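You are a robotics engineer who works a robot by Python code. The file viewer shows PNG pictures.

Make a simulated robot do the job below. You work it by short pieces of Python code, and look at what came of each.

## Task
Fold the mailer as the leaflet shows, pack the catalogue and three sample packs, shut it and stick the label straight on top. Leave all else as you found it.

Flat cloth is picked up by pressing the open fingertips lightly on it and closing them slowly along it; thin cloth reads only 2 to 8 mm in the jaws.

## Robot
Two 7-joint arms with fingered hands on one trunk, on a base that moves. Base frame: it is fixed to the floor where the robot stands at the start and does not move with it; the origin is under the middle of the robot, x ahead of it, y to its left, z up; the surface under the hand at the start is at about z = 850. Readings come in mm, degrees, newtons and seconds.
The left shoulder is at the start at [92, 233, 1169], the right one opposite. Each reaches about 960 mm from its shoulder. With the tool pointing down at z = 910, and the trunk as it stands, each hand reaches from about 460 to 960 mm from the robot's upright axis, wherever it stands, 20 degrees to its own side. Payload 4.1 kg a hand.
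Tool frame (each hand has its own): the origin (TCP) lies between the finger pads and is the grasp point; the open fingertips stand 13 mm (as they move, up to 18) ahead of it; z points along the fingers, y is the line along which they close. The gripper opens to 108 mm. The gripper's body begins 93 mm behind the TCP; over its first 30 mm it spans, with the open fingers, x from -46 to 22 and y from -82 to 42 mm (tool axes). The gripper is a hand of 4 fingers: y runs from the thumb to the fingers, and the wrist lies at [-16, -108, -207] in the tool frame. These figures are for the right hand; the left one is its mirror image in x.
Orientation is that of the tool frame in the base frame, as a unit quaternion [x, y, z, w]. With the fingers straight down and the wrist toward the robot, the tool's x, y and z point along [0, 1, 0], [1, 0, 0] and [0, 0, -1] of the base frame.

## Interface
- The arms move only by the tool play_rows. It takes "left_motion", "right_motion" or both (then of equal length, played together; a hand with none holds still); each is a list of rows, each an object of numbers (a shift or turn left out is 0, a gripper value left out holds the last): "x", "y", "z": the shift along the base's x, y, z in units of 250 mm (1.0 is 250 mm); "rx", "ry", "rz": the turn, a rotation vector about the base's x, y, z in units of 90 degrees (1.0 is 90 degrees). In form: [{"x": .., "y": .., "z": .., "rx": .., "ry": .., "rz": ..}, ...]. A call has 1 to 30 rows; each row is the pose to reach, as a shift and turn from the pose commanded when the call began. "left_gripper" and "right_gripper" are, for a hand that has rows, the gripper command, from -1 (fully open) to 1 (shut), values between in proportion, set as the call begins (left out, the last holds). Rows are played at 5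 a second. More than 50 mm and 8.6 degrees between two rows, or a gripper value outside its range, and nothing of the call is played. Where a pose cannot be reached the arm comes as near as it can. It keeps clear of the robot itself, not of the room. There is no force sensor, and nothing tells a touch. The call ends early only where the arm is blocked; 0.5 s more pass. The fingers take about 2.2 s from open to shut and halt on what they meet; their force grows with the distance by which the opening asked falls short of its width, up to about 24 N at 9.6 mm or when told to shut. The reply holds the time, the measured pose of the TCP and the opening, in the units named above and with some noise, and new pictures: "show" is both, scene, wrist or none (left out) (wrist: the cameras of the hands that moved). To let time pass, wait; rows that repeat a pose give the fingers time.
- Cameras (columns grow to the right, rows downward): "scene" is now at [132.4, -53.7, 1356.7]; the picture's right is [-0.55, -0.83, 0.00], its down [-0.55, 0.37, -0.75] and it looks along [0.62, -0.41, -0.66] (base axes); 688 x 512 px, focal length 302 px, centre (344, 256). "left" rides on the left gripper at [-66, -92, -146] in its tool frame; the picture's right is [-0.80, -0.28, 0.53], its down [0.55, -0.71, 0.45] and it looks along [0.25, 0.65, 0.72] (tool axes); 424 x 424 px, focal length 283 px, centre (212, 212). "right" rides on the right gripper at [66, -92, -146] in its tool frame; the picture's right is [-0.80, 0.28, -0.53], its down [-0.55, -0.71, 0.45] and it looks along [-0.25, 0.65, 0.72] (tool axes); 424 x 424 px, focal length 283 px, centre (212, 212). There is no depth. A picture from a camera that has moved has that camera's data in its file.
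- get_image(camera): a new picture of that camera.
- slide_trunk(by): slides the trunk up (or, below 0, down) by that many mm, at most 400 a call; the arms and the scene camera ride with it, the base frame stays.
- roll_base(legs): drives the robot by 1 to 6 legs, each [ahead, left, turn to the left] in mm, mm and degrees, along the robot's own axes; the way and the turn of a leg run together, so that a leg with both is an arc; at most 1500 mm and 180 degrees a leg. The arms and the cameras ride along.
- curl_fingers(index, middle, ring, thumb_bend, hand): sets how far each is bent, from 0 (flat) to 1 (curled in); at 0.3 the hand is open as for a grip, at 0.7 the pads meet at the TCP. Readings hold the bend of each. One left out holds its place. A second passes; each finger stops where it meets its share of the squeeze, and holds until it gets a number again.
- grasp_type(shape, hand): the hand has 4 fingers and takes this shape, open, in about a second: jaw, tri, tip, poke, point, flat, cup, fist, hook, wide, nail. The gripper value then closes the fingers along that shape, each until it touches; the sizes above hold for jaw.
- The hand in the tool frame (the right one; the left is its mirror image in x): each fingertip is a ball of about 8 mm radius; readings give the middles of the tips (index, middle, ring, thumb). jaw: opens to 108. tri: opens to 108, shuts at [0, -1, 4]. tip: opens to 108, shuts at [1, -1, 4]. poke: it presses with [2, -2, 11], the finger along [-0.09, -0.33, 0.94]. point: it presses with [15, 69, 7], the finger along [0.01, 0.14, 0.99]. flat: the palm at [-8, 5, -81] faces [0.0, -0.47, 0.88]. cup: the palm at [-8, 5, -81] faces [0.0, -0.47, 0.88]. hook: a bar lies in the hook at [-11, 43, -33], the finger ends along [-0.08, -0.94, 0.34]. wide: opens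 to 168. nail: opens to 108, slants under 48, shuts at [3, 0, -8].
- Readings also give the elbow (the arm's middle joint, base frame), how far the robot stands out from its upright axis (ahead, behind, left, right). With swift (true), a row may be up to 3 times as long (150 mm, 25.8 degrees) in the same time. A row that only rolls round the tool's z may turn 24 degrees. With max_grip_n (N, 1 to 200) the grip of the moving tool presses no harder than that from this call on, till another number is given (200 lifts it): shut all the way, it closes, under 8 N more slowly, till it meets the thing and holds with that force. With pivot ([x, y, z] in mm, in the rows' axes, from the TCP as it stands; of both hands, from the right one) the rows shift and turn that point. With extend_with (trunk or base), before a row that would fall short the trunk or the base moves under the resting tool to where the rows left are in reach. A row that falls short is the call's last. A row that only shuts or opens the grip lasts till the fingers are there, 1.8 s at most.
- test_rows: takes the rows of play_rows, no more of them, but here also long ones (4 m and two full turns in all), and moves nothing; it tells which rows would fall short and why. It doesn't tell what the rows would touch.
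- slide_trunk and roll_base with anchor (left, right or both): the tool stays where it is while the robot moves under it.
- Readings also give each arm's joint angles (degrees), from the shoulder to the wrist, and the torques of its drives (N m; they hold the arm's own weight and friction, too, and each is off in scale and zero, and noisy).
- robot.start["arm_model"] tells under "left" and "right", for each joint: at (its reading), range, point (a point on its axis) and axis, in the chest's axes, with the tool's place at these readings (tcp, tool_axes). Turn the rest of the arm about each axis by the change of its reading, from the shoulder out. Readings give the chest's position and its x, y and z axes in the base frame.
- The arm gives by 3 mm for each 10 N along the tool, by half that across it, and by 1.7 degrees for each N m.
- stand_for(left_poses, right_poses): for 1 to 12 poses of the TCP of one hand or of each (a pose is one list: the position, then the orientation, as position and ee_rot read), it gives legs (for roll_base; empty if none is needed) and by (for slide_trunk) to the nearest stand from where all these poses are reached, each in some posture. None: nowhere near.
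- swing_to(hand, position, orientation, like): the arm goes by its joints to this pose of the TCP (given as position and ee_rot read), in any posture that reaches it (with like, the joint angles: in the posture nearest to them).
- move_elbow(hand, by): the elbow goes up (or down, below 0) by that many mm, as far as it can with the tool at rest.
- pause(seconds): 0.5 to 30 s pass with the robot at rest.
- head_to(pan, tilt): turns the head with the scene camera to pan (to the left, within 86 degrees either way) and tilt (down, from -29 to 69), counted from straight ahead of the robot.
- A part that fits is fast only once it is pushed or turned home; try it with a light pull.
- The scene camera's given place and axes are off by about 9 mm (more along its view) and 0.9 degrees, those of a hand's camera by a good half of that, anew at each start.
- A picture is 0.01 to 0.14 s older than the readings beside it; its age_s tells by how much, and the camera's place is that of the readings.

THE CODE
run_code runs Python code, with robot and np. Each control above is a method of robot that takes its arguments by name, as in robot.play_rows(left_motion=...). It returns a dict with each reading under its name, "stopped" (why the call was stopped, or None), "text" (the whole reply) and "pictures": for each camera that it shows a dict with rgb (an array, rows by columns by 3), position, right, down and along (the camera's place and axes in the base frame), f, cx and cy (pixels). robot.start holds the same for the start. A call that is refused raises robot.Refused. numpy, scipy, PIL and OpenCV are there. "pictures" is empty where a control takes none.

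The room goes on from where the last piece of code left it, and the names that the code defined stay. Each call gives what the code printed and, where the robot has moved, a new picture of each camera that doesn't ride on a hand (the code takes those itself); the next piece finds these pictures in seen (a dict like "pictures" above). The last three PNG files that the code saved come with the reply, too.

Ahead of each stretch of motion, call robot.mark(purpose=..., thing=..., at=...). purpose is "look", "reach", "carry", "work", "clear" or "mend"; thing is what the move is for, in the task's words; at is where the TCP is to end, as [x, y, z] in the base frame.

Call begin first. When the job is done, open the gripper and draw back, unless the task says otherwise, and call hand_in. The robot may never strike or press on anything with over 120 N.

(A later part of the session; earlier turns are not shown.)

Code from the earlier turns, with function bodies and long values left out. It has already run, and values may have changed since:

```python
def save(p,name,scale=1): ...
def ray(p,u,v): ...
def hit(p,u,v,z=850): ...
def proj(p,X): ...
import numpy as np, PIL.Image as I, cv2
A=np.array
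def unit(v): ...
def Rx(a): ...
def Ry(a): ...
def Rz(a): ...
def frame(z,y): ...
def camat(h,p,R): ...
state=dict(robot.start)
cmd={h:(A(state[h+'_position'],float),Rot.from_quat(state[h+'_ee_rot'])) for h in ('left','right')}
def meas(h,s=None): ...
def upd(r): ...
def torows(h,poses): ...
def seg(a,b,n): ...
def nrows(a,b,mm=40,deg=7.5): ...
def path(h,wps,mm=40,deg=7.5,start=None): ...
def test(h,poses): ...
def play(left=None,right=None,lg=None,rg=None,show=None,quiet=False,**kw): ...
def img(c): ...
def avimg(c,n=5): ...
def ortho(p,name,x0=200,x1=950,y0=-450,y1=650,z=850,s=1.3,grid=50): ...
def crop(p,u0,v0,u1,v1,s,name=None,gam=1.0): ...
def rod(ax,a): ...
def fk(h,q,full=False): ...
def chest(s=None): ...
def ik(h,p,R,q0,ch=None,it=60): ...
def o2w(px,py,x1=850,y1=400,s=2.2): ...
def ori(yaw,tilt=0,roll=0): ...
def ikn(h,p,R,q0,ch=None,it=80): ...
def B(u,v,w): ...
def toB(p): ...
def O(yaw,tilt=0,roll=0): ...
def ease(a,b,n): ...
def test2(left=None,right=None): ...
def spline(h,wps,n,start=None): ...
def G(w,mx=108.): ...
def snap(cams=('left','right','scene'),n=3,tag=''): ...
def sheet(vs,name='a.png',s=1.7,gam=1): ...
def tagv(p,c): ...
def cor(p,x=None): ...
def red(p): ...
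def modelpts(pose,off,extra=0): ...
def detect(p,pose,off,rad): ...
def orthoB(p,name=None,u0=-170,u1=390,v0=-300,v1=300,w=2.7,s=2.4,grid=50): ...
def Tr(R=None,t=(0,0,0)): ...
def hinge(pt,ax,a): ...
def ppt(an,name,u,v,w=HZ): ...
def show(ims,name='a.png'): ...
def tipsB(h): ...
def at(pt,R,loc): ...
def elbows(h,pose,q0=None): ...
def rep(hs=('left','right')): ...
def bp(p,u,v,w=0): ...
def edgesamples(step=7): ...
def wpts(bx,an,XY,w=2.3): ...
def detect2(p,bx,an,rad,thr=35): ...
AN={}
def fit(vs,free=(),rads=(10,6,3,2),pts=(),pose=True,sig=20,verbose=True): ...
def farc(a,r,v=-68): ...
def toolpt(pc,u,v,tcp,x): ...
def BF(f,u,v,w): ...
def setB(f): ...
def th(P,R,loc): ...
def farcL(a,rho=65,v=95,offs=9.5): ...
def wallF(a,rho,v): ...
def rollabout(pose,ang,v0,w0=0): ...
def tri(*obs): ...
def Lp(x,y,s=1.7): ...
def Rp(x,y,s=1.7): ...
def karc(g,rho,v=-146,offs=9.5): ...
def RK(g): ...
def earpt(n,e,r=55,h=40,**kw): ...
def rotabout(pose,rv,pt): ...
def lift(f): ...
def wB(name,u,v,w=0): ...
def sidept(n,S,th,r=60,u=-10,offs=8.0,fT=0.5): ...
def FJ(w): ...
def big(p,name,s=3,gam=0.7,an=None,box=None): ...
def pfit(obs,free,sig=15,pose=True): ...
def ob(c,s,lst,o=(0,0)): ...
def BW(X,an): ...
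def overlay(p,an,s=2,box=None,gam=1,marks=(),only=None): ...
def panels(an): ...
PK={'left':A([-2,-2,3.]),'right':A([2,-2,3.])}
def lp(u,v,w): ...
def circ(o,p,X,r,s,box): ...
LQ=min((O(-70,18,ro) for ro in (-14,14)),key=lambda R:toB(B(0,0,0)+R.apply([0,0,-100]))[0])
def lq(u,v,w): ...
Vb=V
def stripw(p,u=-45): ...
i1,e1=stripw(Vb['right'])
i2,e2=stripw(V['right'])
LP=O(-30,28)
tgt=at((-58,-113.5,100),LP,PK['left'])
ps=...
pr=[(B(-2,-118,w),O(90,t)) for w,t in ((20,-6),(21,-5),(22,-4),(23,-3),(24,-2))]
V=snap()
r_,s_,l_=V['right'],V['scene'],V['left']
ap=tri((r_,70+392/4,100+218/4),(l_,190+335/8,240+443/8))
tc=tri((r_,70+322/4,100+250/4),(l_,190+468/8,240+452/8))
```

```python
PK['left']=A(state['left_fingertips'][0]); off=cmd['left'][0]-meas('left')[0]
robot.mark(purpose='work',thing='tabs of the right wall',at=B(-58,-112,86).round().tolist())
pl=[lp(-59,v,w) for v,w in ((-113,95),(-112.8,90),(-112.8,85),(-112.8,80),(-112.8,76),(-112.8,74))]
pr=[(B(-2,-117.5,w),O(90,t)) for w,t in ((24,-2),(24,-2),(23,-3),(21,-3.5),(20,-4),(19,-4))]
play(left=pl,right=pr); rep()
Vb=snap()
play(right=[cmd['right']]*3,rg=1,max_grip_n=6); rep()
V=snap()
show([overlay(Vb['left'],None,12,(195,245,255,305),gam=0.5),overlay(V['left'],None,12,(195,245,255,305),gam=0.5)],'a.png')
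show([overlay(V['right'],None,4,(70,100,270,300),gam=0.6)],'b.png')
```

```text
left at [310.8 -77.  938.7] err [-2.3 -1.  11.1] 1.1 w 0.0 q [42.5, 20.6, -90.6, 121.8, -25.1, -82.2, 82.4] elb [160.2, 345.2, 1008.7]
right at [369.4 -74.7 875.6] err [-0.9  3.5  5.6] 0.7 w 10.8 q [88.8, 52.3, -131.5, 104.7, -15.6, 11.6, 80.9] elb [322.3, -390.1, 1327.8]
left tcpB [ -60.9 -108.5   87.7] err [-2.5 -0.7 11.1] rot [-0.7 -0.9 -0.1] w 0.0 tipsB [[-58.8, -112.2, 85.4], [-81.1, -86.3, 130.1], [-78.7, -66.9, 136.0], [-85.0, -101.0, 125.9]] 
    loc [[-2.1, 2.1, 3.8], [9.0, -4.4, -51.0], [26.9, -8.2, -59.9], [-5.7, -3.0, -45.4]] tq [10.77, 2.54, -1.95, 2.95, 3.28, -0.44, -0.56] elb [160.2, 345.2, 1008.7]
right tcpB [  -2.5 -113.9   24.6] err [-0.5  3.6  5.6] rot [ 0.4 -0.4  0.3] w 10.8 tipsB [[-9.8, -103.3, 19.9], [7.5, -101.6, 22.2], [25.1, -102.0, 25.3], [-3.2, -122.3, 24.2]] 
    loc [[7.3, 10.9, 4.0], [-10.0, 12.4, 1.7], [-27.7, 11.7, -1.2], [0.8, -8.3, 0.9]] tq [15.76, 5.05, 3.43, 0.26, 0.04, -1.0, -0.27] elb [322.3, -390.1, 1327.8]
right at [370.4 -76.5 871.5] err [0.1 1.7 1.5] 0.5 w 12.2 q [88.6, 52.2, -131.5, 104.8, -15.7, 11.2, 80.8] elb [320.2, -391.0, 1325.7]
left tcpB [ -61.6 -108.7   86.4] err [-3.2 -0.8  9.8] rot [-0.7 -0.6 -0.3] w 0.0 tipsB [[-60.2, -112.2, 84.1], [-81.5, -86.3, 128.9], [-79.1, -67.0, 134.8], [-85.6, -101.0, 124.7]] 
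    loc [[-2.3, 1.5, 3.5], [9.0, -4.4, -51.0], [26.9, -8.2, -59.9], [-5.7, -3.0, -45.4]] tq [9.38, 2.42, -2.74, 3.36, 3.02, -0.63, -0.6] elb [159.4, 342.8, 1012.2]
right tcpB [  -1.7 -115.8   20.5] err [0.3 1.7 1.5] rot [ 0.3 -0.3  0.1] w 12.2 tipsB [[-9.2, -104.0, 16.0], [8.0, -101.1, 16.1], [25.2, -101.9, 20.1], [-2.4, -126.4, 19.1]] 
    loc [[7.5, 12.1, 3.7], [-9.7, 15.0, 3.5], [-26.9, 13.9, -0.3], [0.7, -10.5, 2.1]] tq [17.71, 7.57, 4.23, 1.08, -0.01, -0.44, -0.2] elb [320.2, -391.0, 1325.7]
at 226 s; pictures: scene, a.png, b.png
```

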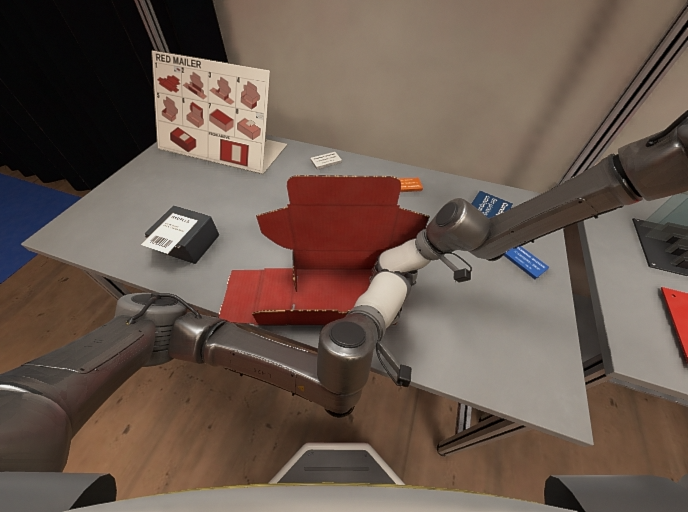

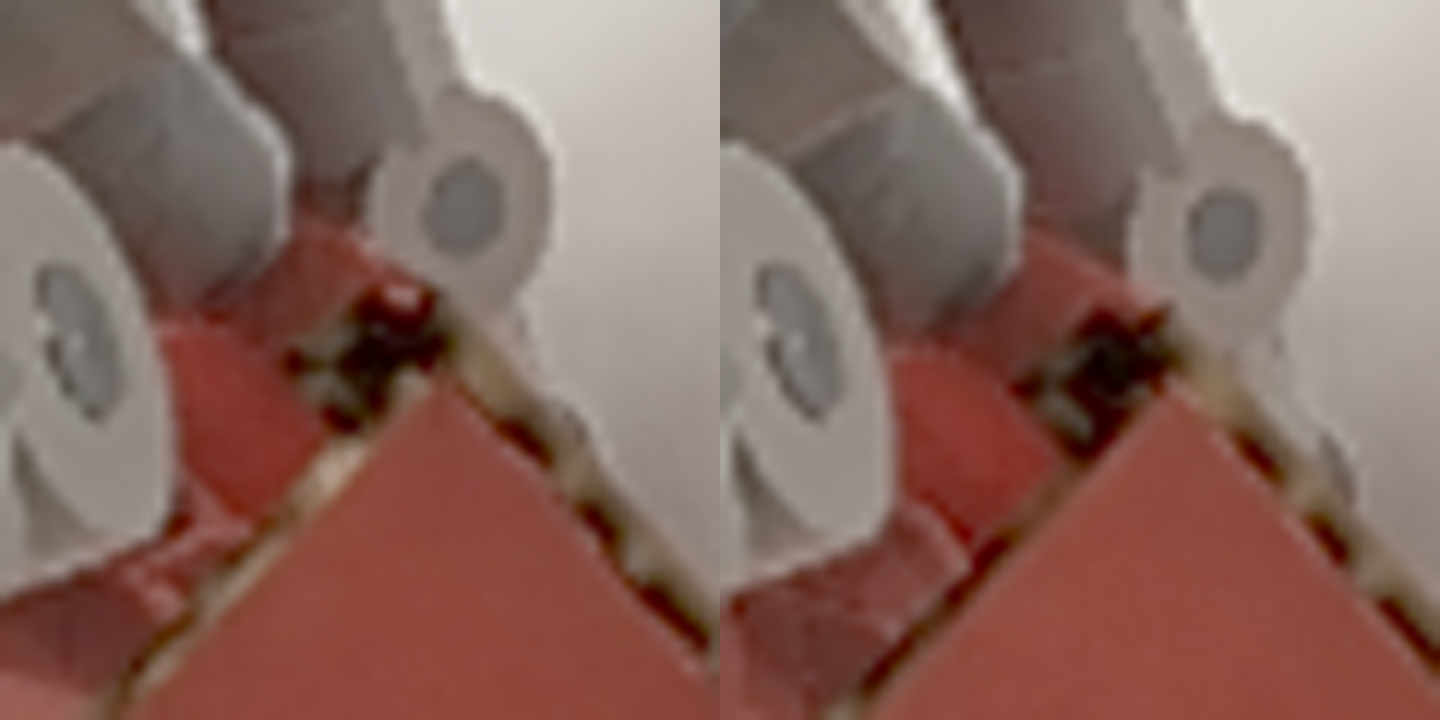

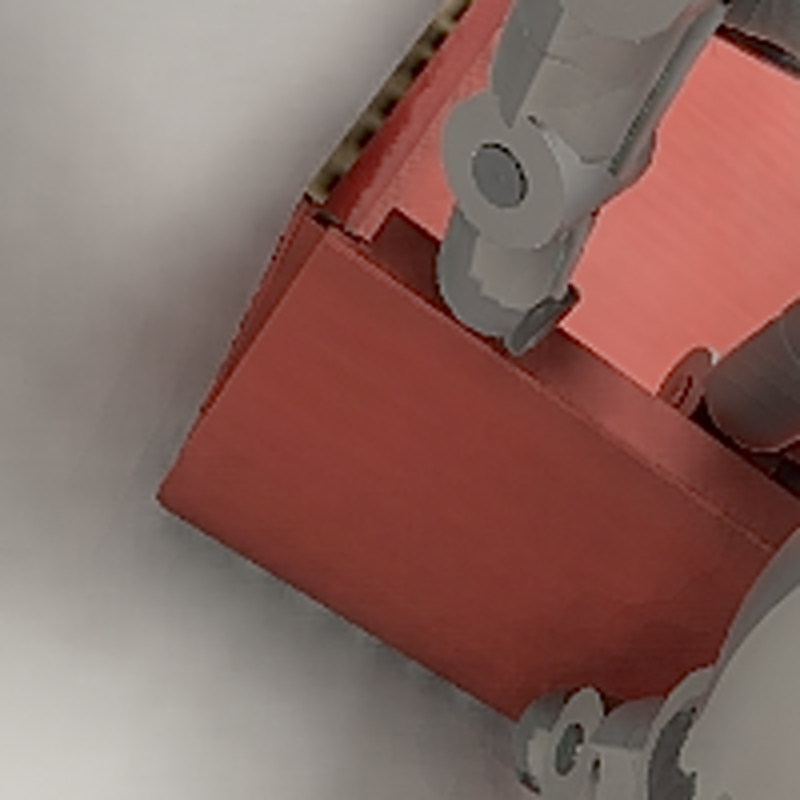

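```python
play(left=[lp(-59,-112.8,72)]*8); rep()
robot.mark(purpose='clear',thing='right wall of the mailer',at=B(-2,-112,28).round().tolist())
pr=[(B(-2,v,w),O(90,t)) for v,w,t in ((-116,22,-3),(-114,25,-2),(-113,27,-1),(-113,28,0))]
play(right=pr,rg=G(32),max_grip_n=200)
play(left=[lp(-59,-112.8,w) for w in (78,84,90,98,104)]); rep()
V=snap()
show([overlay(V['left'],None,8,(190,240,290,340),gam=0.5),overlay(V['right'],None,4,(70,100,270,300),gam=0.6)],'a.png')
```

```text
left at [311.7 -76.7 938.8] err [-1.4 -0.7 13.2] 1.2 w 0.0 q [42.4, 20.5, -90.5, 121.7, -25.2, -82.0, 82.4] elb [158.1, 344.1, 1009.9]
left tcpB [ -60.  -108.4   87.8] err [-1.5 -0.5 13.2] rot [-1.  -0.6 -0.2] w 0.0 tipsB [[-59.8, -110.8, 85.5], [-79.9, -85.9, 130.2], [-77.5, -66.5, 135.9], [-83.9, -100.6, 126.1]] 
    loc [[-2.0, 0.0, 2.7], [9.0, -4.4, -51.0], [26.9, -8.2, -59.9], [-5.7, -3.0, -45.4]] tq [6.79, 3.13, -5.07, 3.07, 4.2, -0.63, -0.71] elb [158.1, 344.1, 1009.9]
right tcpB [  -0.7 -115.7   18.8] err [ 1.3  1.8 -0.2] rot [ 0.3 -0.3  0.1] w 13.6 tipsB [[-8.2, -103.8, 14.3], [9.0, -100.9, 14.4], [26.1, -102.3, 18.3], [-1.4, -126.3, 17.4]] 
    loc [[7.5, 12.1, 3.7], [-9.7, 15.0, 3.5], [-26.8, 13.3, -0.2], [0.7, -10.5, 2.1]] tq [17.9, 8.28, 5.6, 1.47, 0.09, -0.16, -0.15] elb [322.2, -388.8, 1328.3]
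right at [370.4 -71.8 877.7] err [ 0.6  1.9 -1.3] 0.4 w 31.7 q [85.3, 54.8, -127.3, 104.9, -15.4, 12.9, 78.3] elb [314.5, -405.4, 1315.0]
left at [313.2 -76.5 957.5] err [ 0.1 -0.5 -0.1] 0.1 w 0.0 q [44.0, 20.1, -89.1, 124.8, -22.0, -85.5, 80.3] elb [169.7, 339.9, 1015.2]
left tcpB [ -58.4 -108.4  106.5] err [-0.  -0.5 -0.1] rot [-0.1 -0.  -0. ] w 0.0 tipsB [[-60.0, -110.2, 102.9], [-78.0, -86.6, 149.4], [-75.6, -67.3, 155.5], [-82.0, -101.2, 145.2]] 
    loc [[-2.4, -2.1, 3.0], [9.0, -4.4, -51.0], [26.9, -8.2, -59.9], [-5.7, -3.0, -45.4]] tq [21.87, -1.59, 6.08, 8.61, -1.58, 0.15, -0.31] elb [169.7, 339.9, 1015.2]
right tcpB [  -1.  -110.9   25.9] err [ 1.   2.1 -2.1] rot [-0.  -0.3  0.1] w 31.7 tipsB [[-9.5, -87.2, 21.7], [9.0, -86.9, 21.9], [25.8, -86.3, 26.1], [1.4, -135.2, 22.6]] 
    loc [[8.5, 23.7, 4.1], [-10.0, 24.0, 4.1], [-26.8, 24.6, 0.0], [-2.3, -24.3, 3.3]] tq [19.38, 7.96, 7.09, 2.3, 0.29, 0.06, -0.01] elb [311.2, -406.3, 1317.3]
at 231 s; pictures: scene, a.png
```

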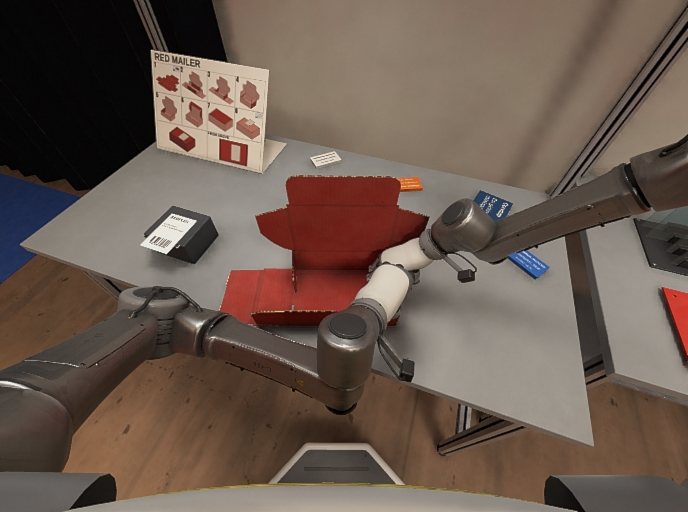

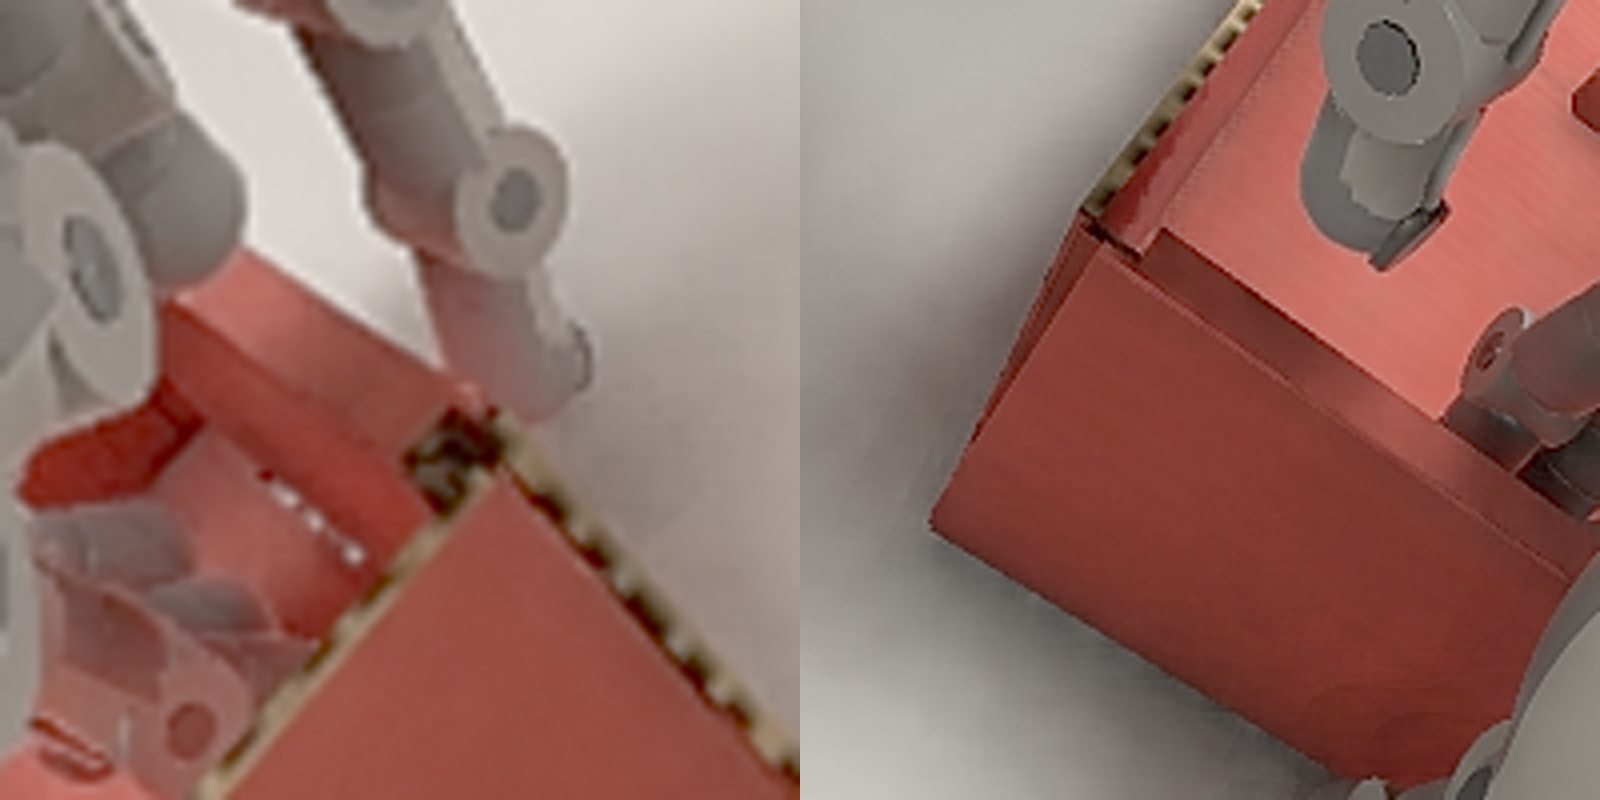

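```python
big(V['scene'],'s.png',5,0.8,None,(200,150,460,360))
big(V['right'],'r.png',3,0.6); big(V['left'],'l.png',3,0.6)
```

```text
at 231 s; pictures: s.png, r.png, l.png
```

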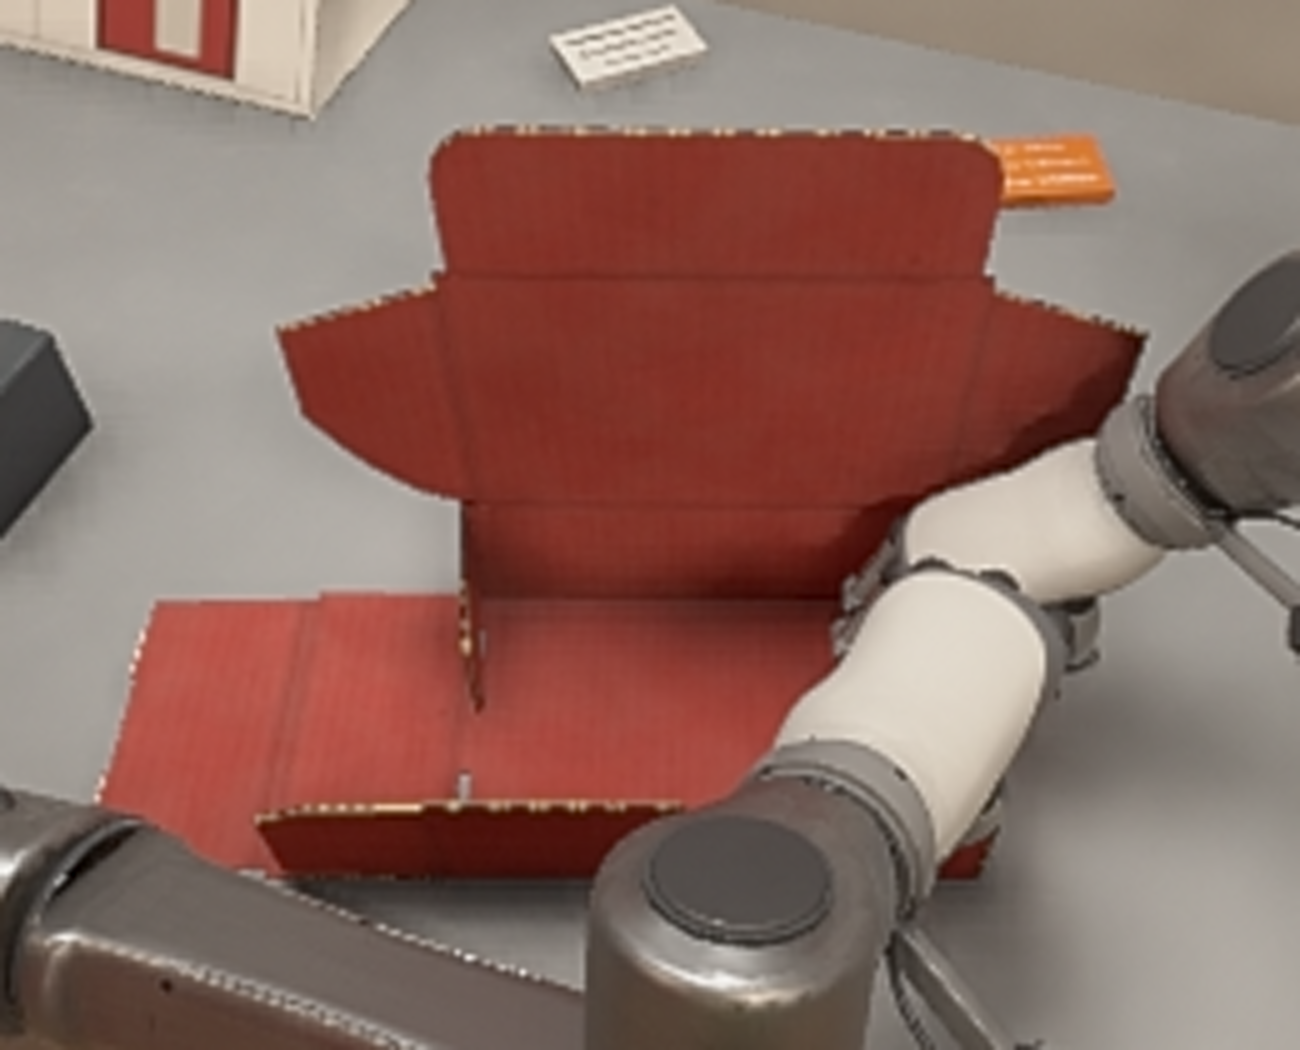

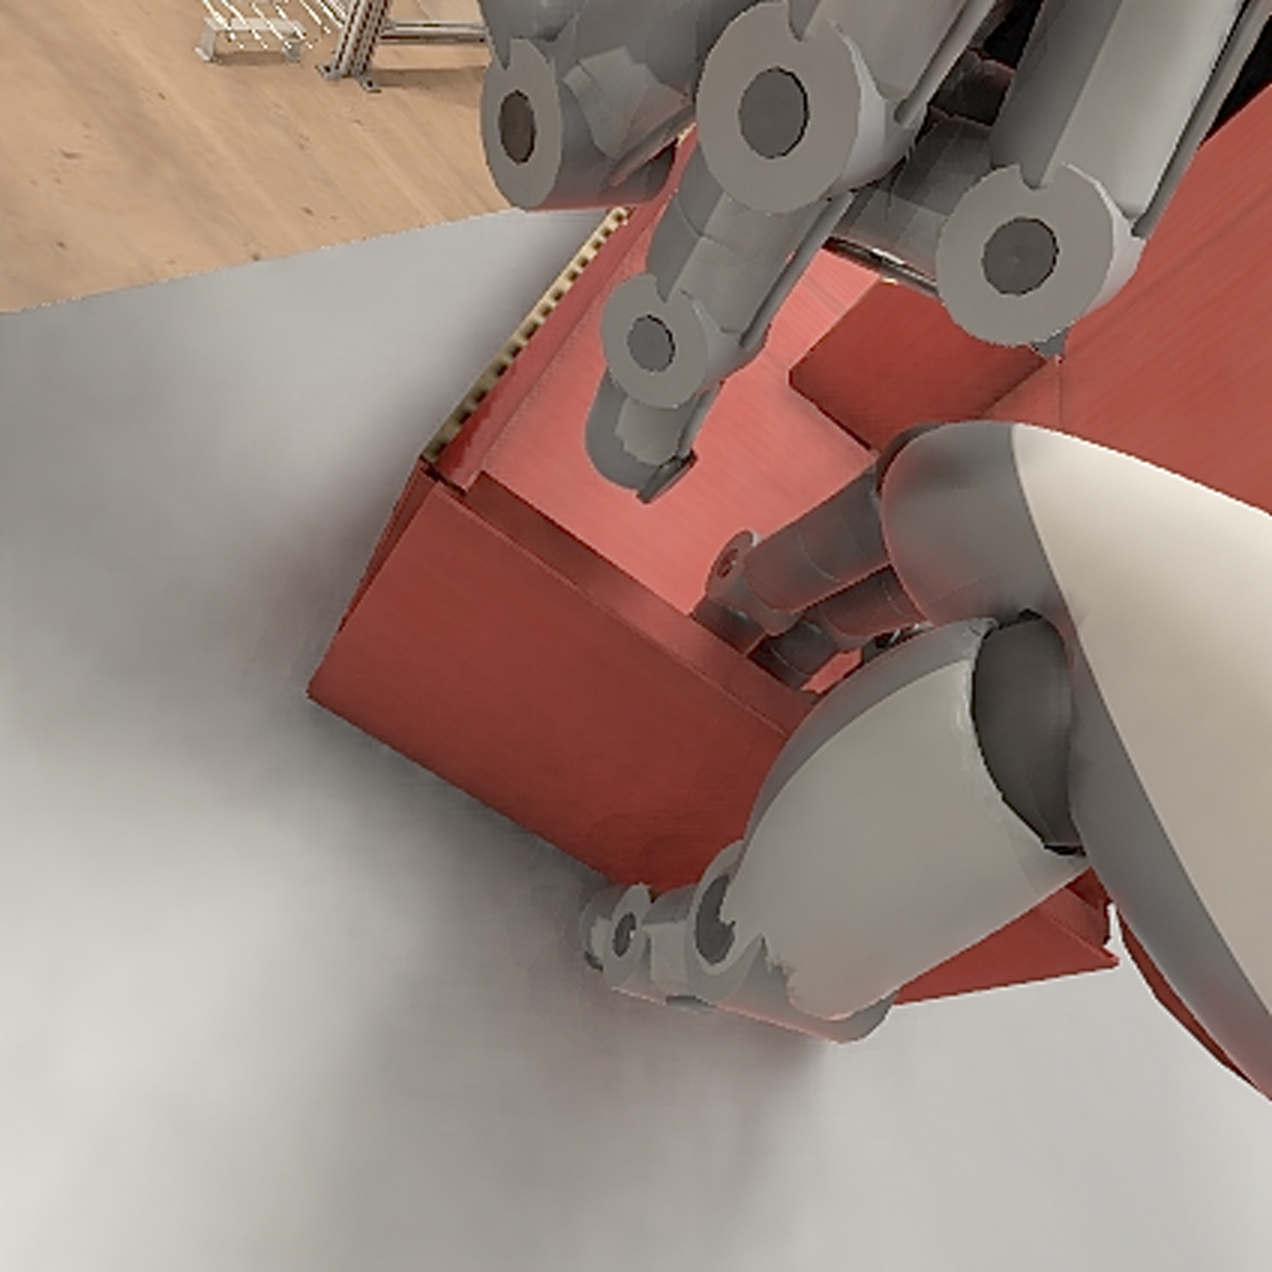

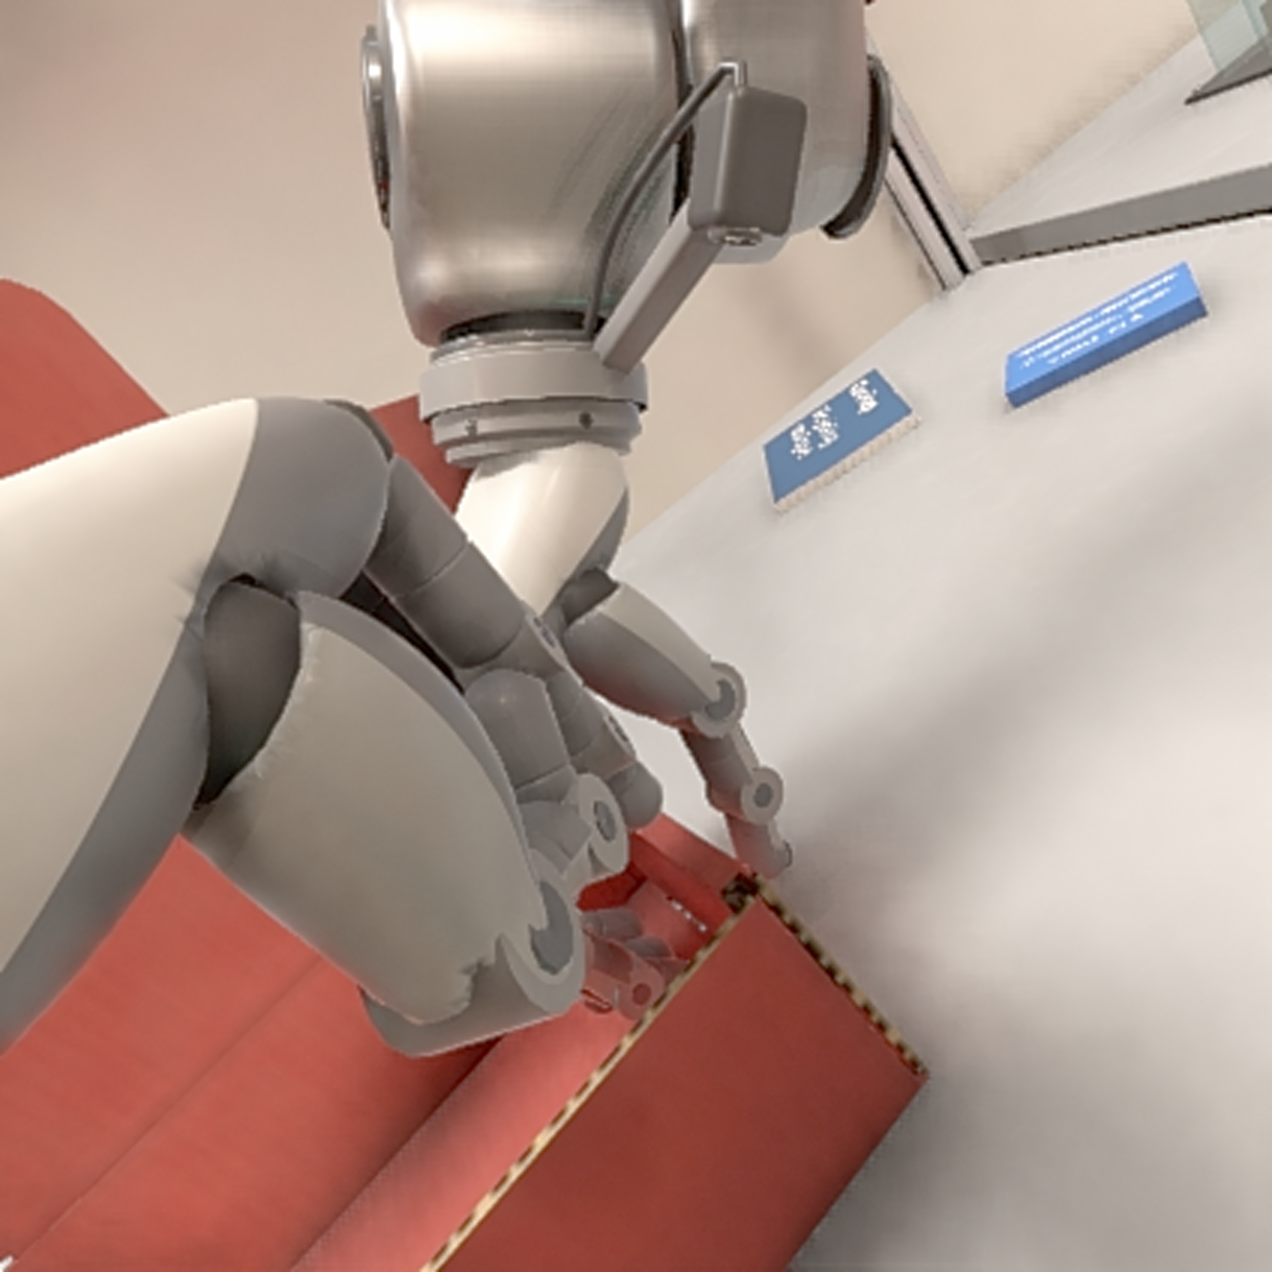

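```python
AN.update(TR=88,IR=90,SR=89,dz=0.3,rx=0,ry=0,K=90,lid=1)
obs=ob('right',3,[('base',(-77,-120.5),(308,692)),('SR',(-77,-196.5),(437,485)),('IR',(-70.5,-203.5),(482,472)),('eKL',(83,189.5),(790,374)),('K',(152.5,117.5),(1050,358)),('SR',(77,-196.5),(1117,964))])
obs+=ob('scene',5,[('IL',(70.5,278.5),(156,603)),('lid',(301,109.5),(433,273)),('lid',(301,-109.5),(993,276)),('WL',(271,177),(277,329)),('eFL',(-135.5,189.5),(257,821)),('K',(152.5,117.5),(463,502)),('eKL',(83,189.5),(479,710)),('base',(-77,-120.5),(982,878)),('F',(-152.8,117.5),(424,806))],(200,150))
obs+=ob('left',3,[('base',(-77,-120.5),(928,1075)),('IR',(-70.5,-203.5),(722,890)),('F',(-152.8,-117.5),(758,895))])
pfit(obs,['F','K','lid','WL','SR','TR','eFL','eKL','dz'],sig=20)
p,R=meas('left'); r_,l_=V['right'],V['left']
for nm,a,b in (('thumbIP',(517,124),(603,818)),('idxDIP',(650,342),(617,733)),('idxPIP',(773,112),(543,630))):
    X,e=tri((r_,a[0]/3,a[1]/3),(l_,b[0]/3,b[1]/3)); print(nm,R.inv().apply(B(*X)-p).round(1),e)
c=B(-70.5,278.5,0); print('corner',c,'overhang',(204.8+0.2157*c[1]-c[0])*np.cos(np.radians(12.2)))
```

```text
box [355.8, 40.9, 7.1] {'F': 85.4, 'K': 90.5, 'lid': 0.8, 'WL': 2.3, 'SR': 90.0, 'TR': 87.9, 'eFL': 1.7, 'eKL': 96.6, 'dz': 0.9} res [3.2, 2.5, 3.7, 0.8, 3.4, 0.1, 0.7, 1.1, 1.6, 0.5, 0.2, 0.4, 1.0, 0.5, 0.8, 1.0, 3.1, 1.6]
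thumbIP [-12.2 -21.9 -28.8] 0.5
idxDIP [-13.    4.4 -12.7] 0.7
idxPIP [-17.1  15.4 -38.2] 0.1
corner [251.1861201 308.4394451 851.       ] overhang 19.68932792220709
at 231 s; pictures: none, as the robot has not moved
```

```python
PK['left']=A([-2.5,0,3.])
RH=O(45,0); L0=O(-72,18)
def ep(e,r=50,h=51): 
    R=O(-72-18*e/143,18-4*e/143); return at(earpt('eFL',e,r,h),R,PK['left'])
e0=earpt('eFL',-7,50,51); print(e0,earpt('eFL',90,50,51),earpt('eFL',143,50,51))
pl=spline('left',[(B(-50,-50,128),O(-42,24)),(B(-45,70,130),O(-62,18)),at((e0[0]-2,e0[1]-6,104),L0,PK['left']),at((e0[0]-3,e0[1],78),L0,PK['left']),at(e0,L0,PK['left'])],16)
pr=[cmd['right']]*2+spline('right',[(B(-3,-108,70),O(88,0)),(B(-6,-92,104),O(78,0)),(B(-11,-48,98),O(55,0)),(B(-12,-35,55),RH),(B(-12,-35,20),RH)],12)+[(B(-12,-35,15),RH),(B(-12,-35,12.5),RH)]
for p in pr: 
    print(toB(p[0]).round(),'thumb',toB(p[0]+p[1].apply([-5,-50,3])).round(),'ring',toB(p[0]+p[1].apply([-37,68,-40])).round())
test2(pl,pr)
arc=[ep(e) for e in range(5,144,10)]+[ep(143)]
test2(pl[3::4]+arc)
```

```text
[-96.09588068 165.94517495  51.26085282] [-30.59017231 127.2         56.57815278] [-42.71278392  83.40583022  55.59412308]
[  -0. -115.   28.] thumb [   5. -165.   25.] ring [ 36. -47.  68.]
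[  -0. -115.   28.] thumb [   5. -165.   25.] ring [ 36. -47.  68.]
[  -1. -113.   45.] thumb [   3. -163.   42.] ring [ 36. -45.  85.]
[  -3. -109.   65.] thumb [   1. -159.   62.] ring [ 36. -42. 105.]
[  -4. -103.   85.] thumb [  -4. -153.   82.] ring [ 39. -39. 125.]
[ -6. -94. 102.] thumb [ -10. -144.   99.] ring [ 44. -34. 142.]
[ -7. -83. 113.] thumb [ -17. -132.  110.] ring [ 48. -28. 153.]
[ -9. -71. 117.] thumb [ -23. -119.  114.] ring [ 52. -23. 157.]
[-10. -60. 113.] thumb [ -30. -106.  110.] ring [ 55. -18. 153.]
[-11. -49. 100.] thumb [-35. -93.  97.] ring [ 58. -14. 140.]
[-12. -40.  79.] thumb [-40. -82.  76.] ring [ 60. -12. 119.]
[-12. -35.  57.] thumb [-44. -74.  54.] ring [ 62. -13.  97.]
[-12. -34.  37.] thumb [-44. -73.  34.] ring [ 62. -12.  77.]
[-12. -35.  20.] thumb [-44. -74.  17.] ring [ 62. -13.  60.]
[-12. -35.  15.] thumb [-44. -74.  12.] ring [ 62. -13.  55.]
[-12. -35.  13.] thumb [-44. -74.  10.] ring [ 62. -13.  53.]
every row is in reach
left fingertips at the last pose, as now bent (base frame): [[238.0, 195.0, 901.0], [241.0, 217.0, 952.0], [254.0, 230.0, 959.0], [228.0, 208.0, 946.0]]
right fingertips at the last pose, as now bent (base frame): [[356.0, 30.0, 857.0], [371.0, 19.0, 857.0], [385.0, 9.0, 861.0], [336.0, -14.0, 858.0]]
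every row is in reach
left fingertips at the last pose, as now bent (base frame): [[302.0, 120.0, 906.0], [312.0, 136.0, 957.0], [329.0, 144.0, 965.0], [297.0, 132.0, 952.0]]
at 231 s; pictures: scene
```

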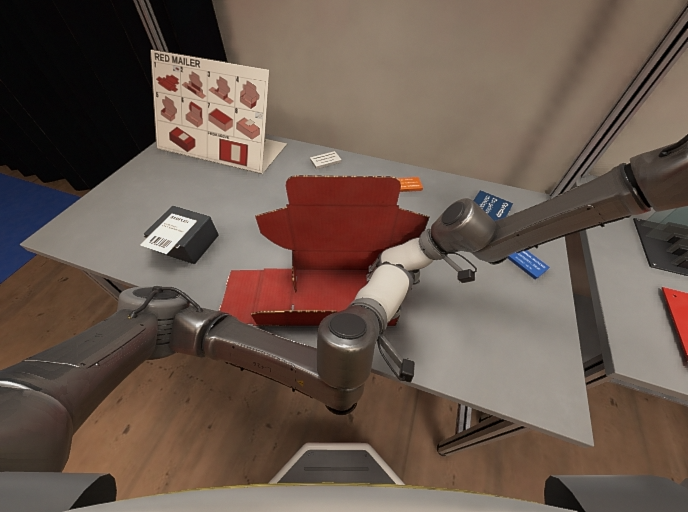

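```python
robot.mark(purpose='reach',thing='front-left ear (right hand holds the base)',at=pl[-1][0].round().tolist())
r=play(left=pl,right=pr,rg=G(84)); rep()
ew=(meas('right')[0]-cmd['right'][0])[2]
if not r['stopped'] and ew>-0.5:
    robot.mark(purpose='work',thing='front-left ear',at=arc[-1][0].round().tolist())
    play(left=arc+[arc[-1]]*2); rep()
V=snap()
big(V['scene'],'s.png',5,0.8,{**AN,'eFL':143},(200,150,460,360))
big(V['left'],'l.png',3,0.6,{**AN,'eFL':143})
```

```text
left at [242.1 195.3 905.4] err [ 0.5 -0.2  0.3] 0.1 w 0.0 q [40.9, 77.1, -90.3, 131.1, 3.0, -5.5, 45.8] elb [12.4, 603.0, 1218.0]
right at [350.8   6.9 864.1] err [2.6 2.3 0.6] 0.6 w 83.3 q [85.0, 43.0, -129.0, 120.2, -3.7, -39.3, 109.8] elb [343.1, -339.0, 1293.9]
left tcpB [-93.6 167.4  54.4] err [ 0.4 -0.2  0.3] rot [-0.   0.   0.1] w 0.0 tipsB [[-96.2, 167.6, 50.9], [-91.2, 189.2, 101.5], [-76.2, 200.8, 108.8], [-104.7, 181.9, 95.7]] 
    loc [[-2.4, -2.1, 3.0], [9.0, -4.4, -51.0], [26.9, -8.2, -59.9], [-6.1, -3.6, -44.6]] tq [16.88, 9.36, 5.59, 7.38, -0.81, 0.83, -0.31] elb [12.4, 603.0, 1218.0]
right tcpB [ -9.1 -33.1  13.1] err [2.9 1.9 0.6] rot [ 0.1 -0.6 -0.1] w 83.3 tipsB [[18.8, 7.9, 9.1], [32.3, -6.5, 9.4], [45.8, -17.2, 14.4], [-40.5, -73.0, 9.4]] 
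    loc [[9.3, 48.7, 4.4], [-10.4, 48.1, 4.2], [-27.6, 50.1, -0.7], [-6.1, -50.4, 3.3]] tq [15.77, 5.63, 3.71, 3.01, 0.07, 0.0, -0.1] elb [343.1, -339.0, 1293.9]
left at [307.1 120.6 909.2] err [ 1.7  1.3 -0.3] 0.4 w 0.0 q [74.9, 60.0, -116.2, 118.5, 10.0, 5.2, 48.9] elb [171.8, 522.8, 1278.7]
left tcpB [-38.4  85.2  58.2] err [ 1.8  1.  -0.3] rot [-0.3  0.1  0.2] w 0.0 tipsB [[-41.7, 85.5, 55.0], [-29.3, 102.0, 106.5], [-11.4, 108.0, 114.2], [-44.0, 98.7, 100.4]] 
    loc [[-3.3, -1.1, 3.0], [9.0, -4.4, -51.0], [26.9, -8.2, -59.9], [-5.7, -2.7, -44.2]] tq [27.15, 4.06, 6.1, 7.21, -0.69, 1.55, -0.17] elb [171.8, 522.8, 1278.7]
right tcpB [-11.3 -33.3  13.2] err [0.7 1.7 0.7] rot [ 0.3 -0.8  0. ] w 82.6 tipsB [[16.6, 7.7, 9.4], [29.1, -5.8, 9.9], [43.6, -17.4, 14.7], [-42.5, -73.3, 9.3]] 
    loc [[9.3, 48.7, 4.4], [-9.1, 48.0, 4.0], [-27.6, 50.1, -0.7], [-6.1, -50.4, 3.3]] tq [17.07, 7.52, 4.09, 1.82, 0.1, -0.33, -0.08] elb [341.8, -337.9, 1293.3]
at 239 s; pictures: scene, s.png, l.png
```

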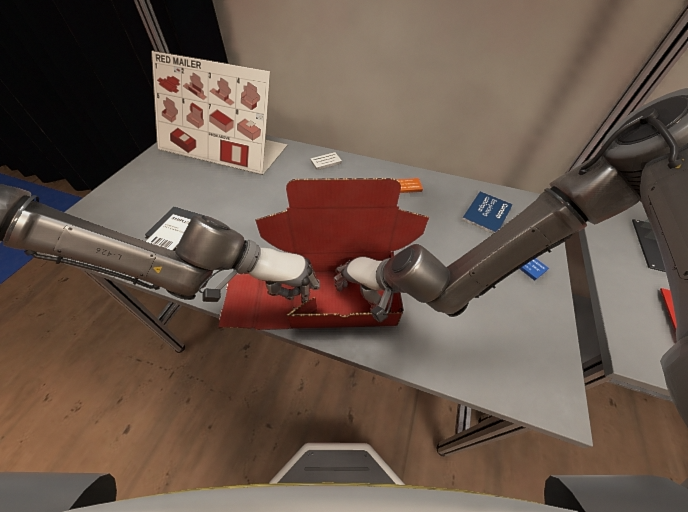

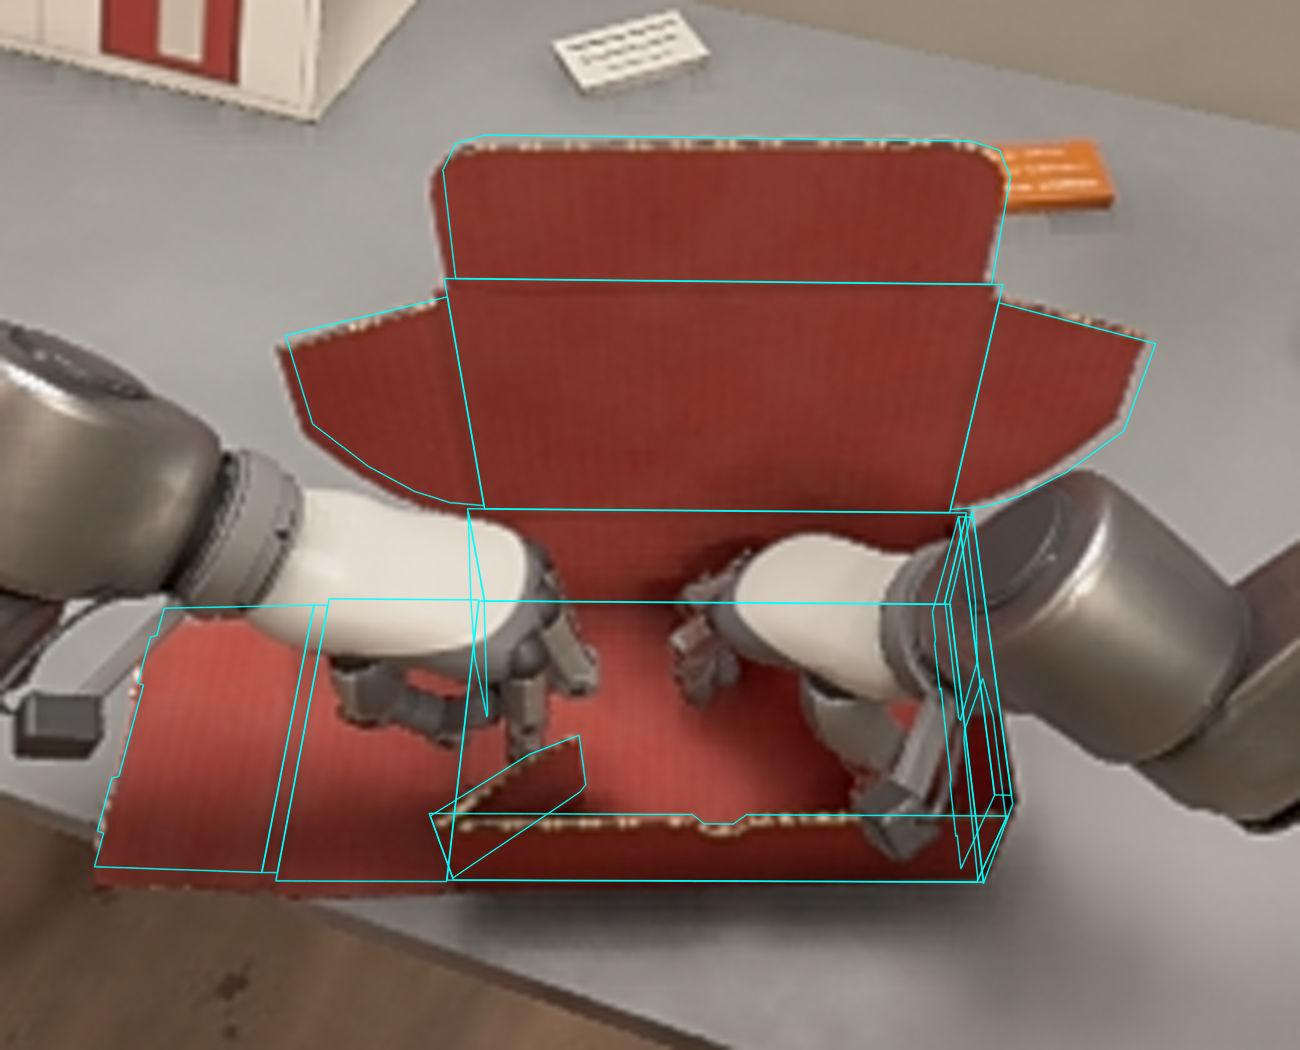

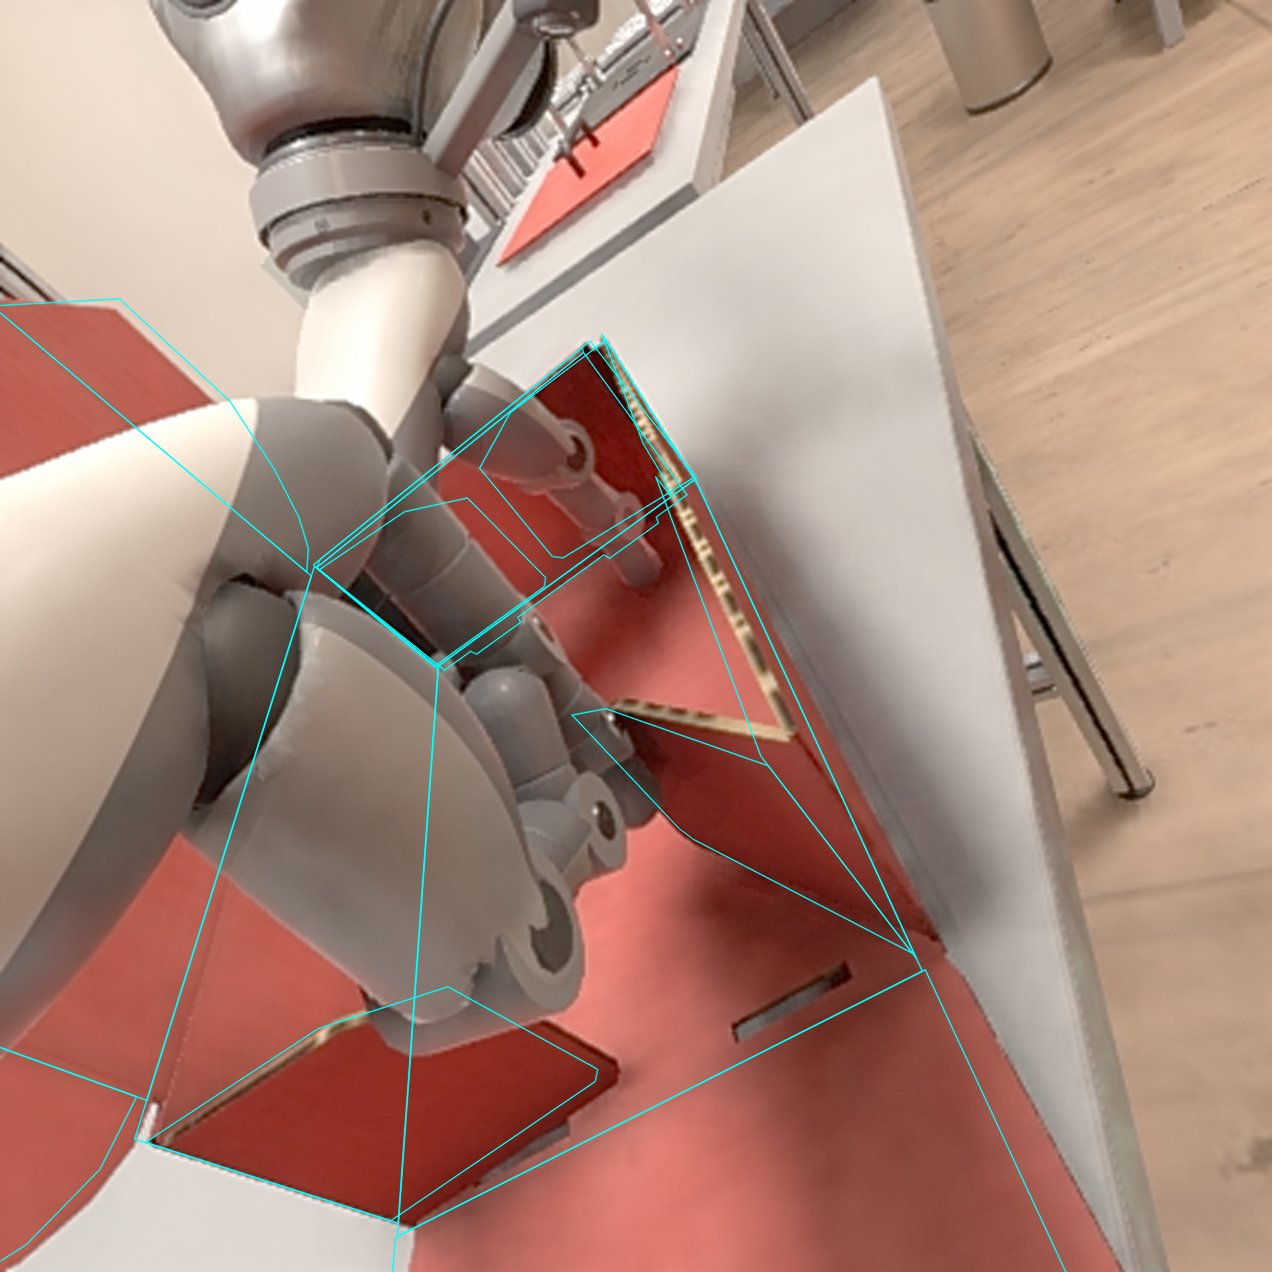

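```python
AN.update(eFL=137)
obs=ob('left',3,[('base',(-76.3,119),(945,950)),('base',(76.3,119),(413,1226)),('base',(-56,113.5),(848,970)),('base',(-24,113.5),(734,1034)),('F',(-152.8,117.5),(793,738)),('eKL',(83,189.5),(618,1066)),('K',(152.5,117.5),(143,1140)),('WR',(271,-177),(116,310)),('F',(-152.8,-117.5),(603,343)),('base',(-77,-120.5),(694,480))])
obs+=ob('scene',5,[('IL',(-70.5,278.5),(94,884)),('lid',(301,109.5),(434,290)),('lid',(301,-109.5),(995,287)),('WL',(271,177),(277,350)),('WR',(271,-177),(1146,340)),('base',(-77,-120.5),(982,882)),('F',(-152.8,117.5),(434,826))],(200,150))
pfit(obs,['F','K','lid','WL','WR','eKL','dz'],sig=20)
for pt in ((271,177),(216,177),(186,158),(167,140),(230,109.5)): print(pt,ppt(AN,'WL',*pt).round(1))
big(V['right'],'r.png',3,0.6,AN)
```

```text
box [353.3, 40.8, 8.5] {'F': 85.2, 'K': 89.6, 'lid': 2.2, 'WL': 2.6, 'WR': 0.6, 'eKL': 95.7, 'dz': -0.5} res [1.5, 2.4, 0.8, 0.5, 1.2, 0.7, 2.7, 0.6, 2.4, 0.9, 0.6, 0.8, 0.5, 0.4, 0.5, 1.0, 0.4]
(271, 177) [ 69.9 176.9 196.2]
(216, 177) [ 71.6 176.9 141.3]
(186, 158) [ 73.5 157.9 111.3]
(167, 140) [ 74.9 140.   92.3]
(230, 109.5) [ 74.3 109.5 155.4]
at 239 s; pictures: r.png
```

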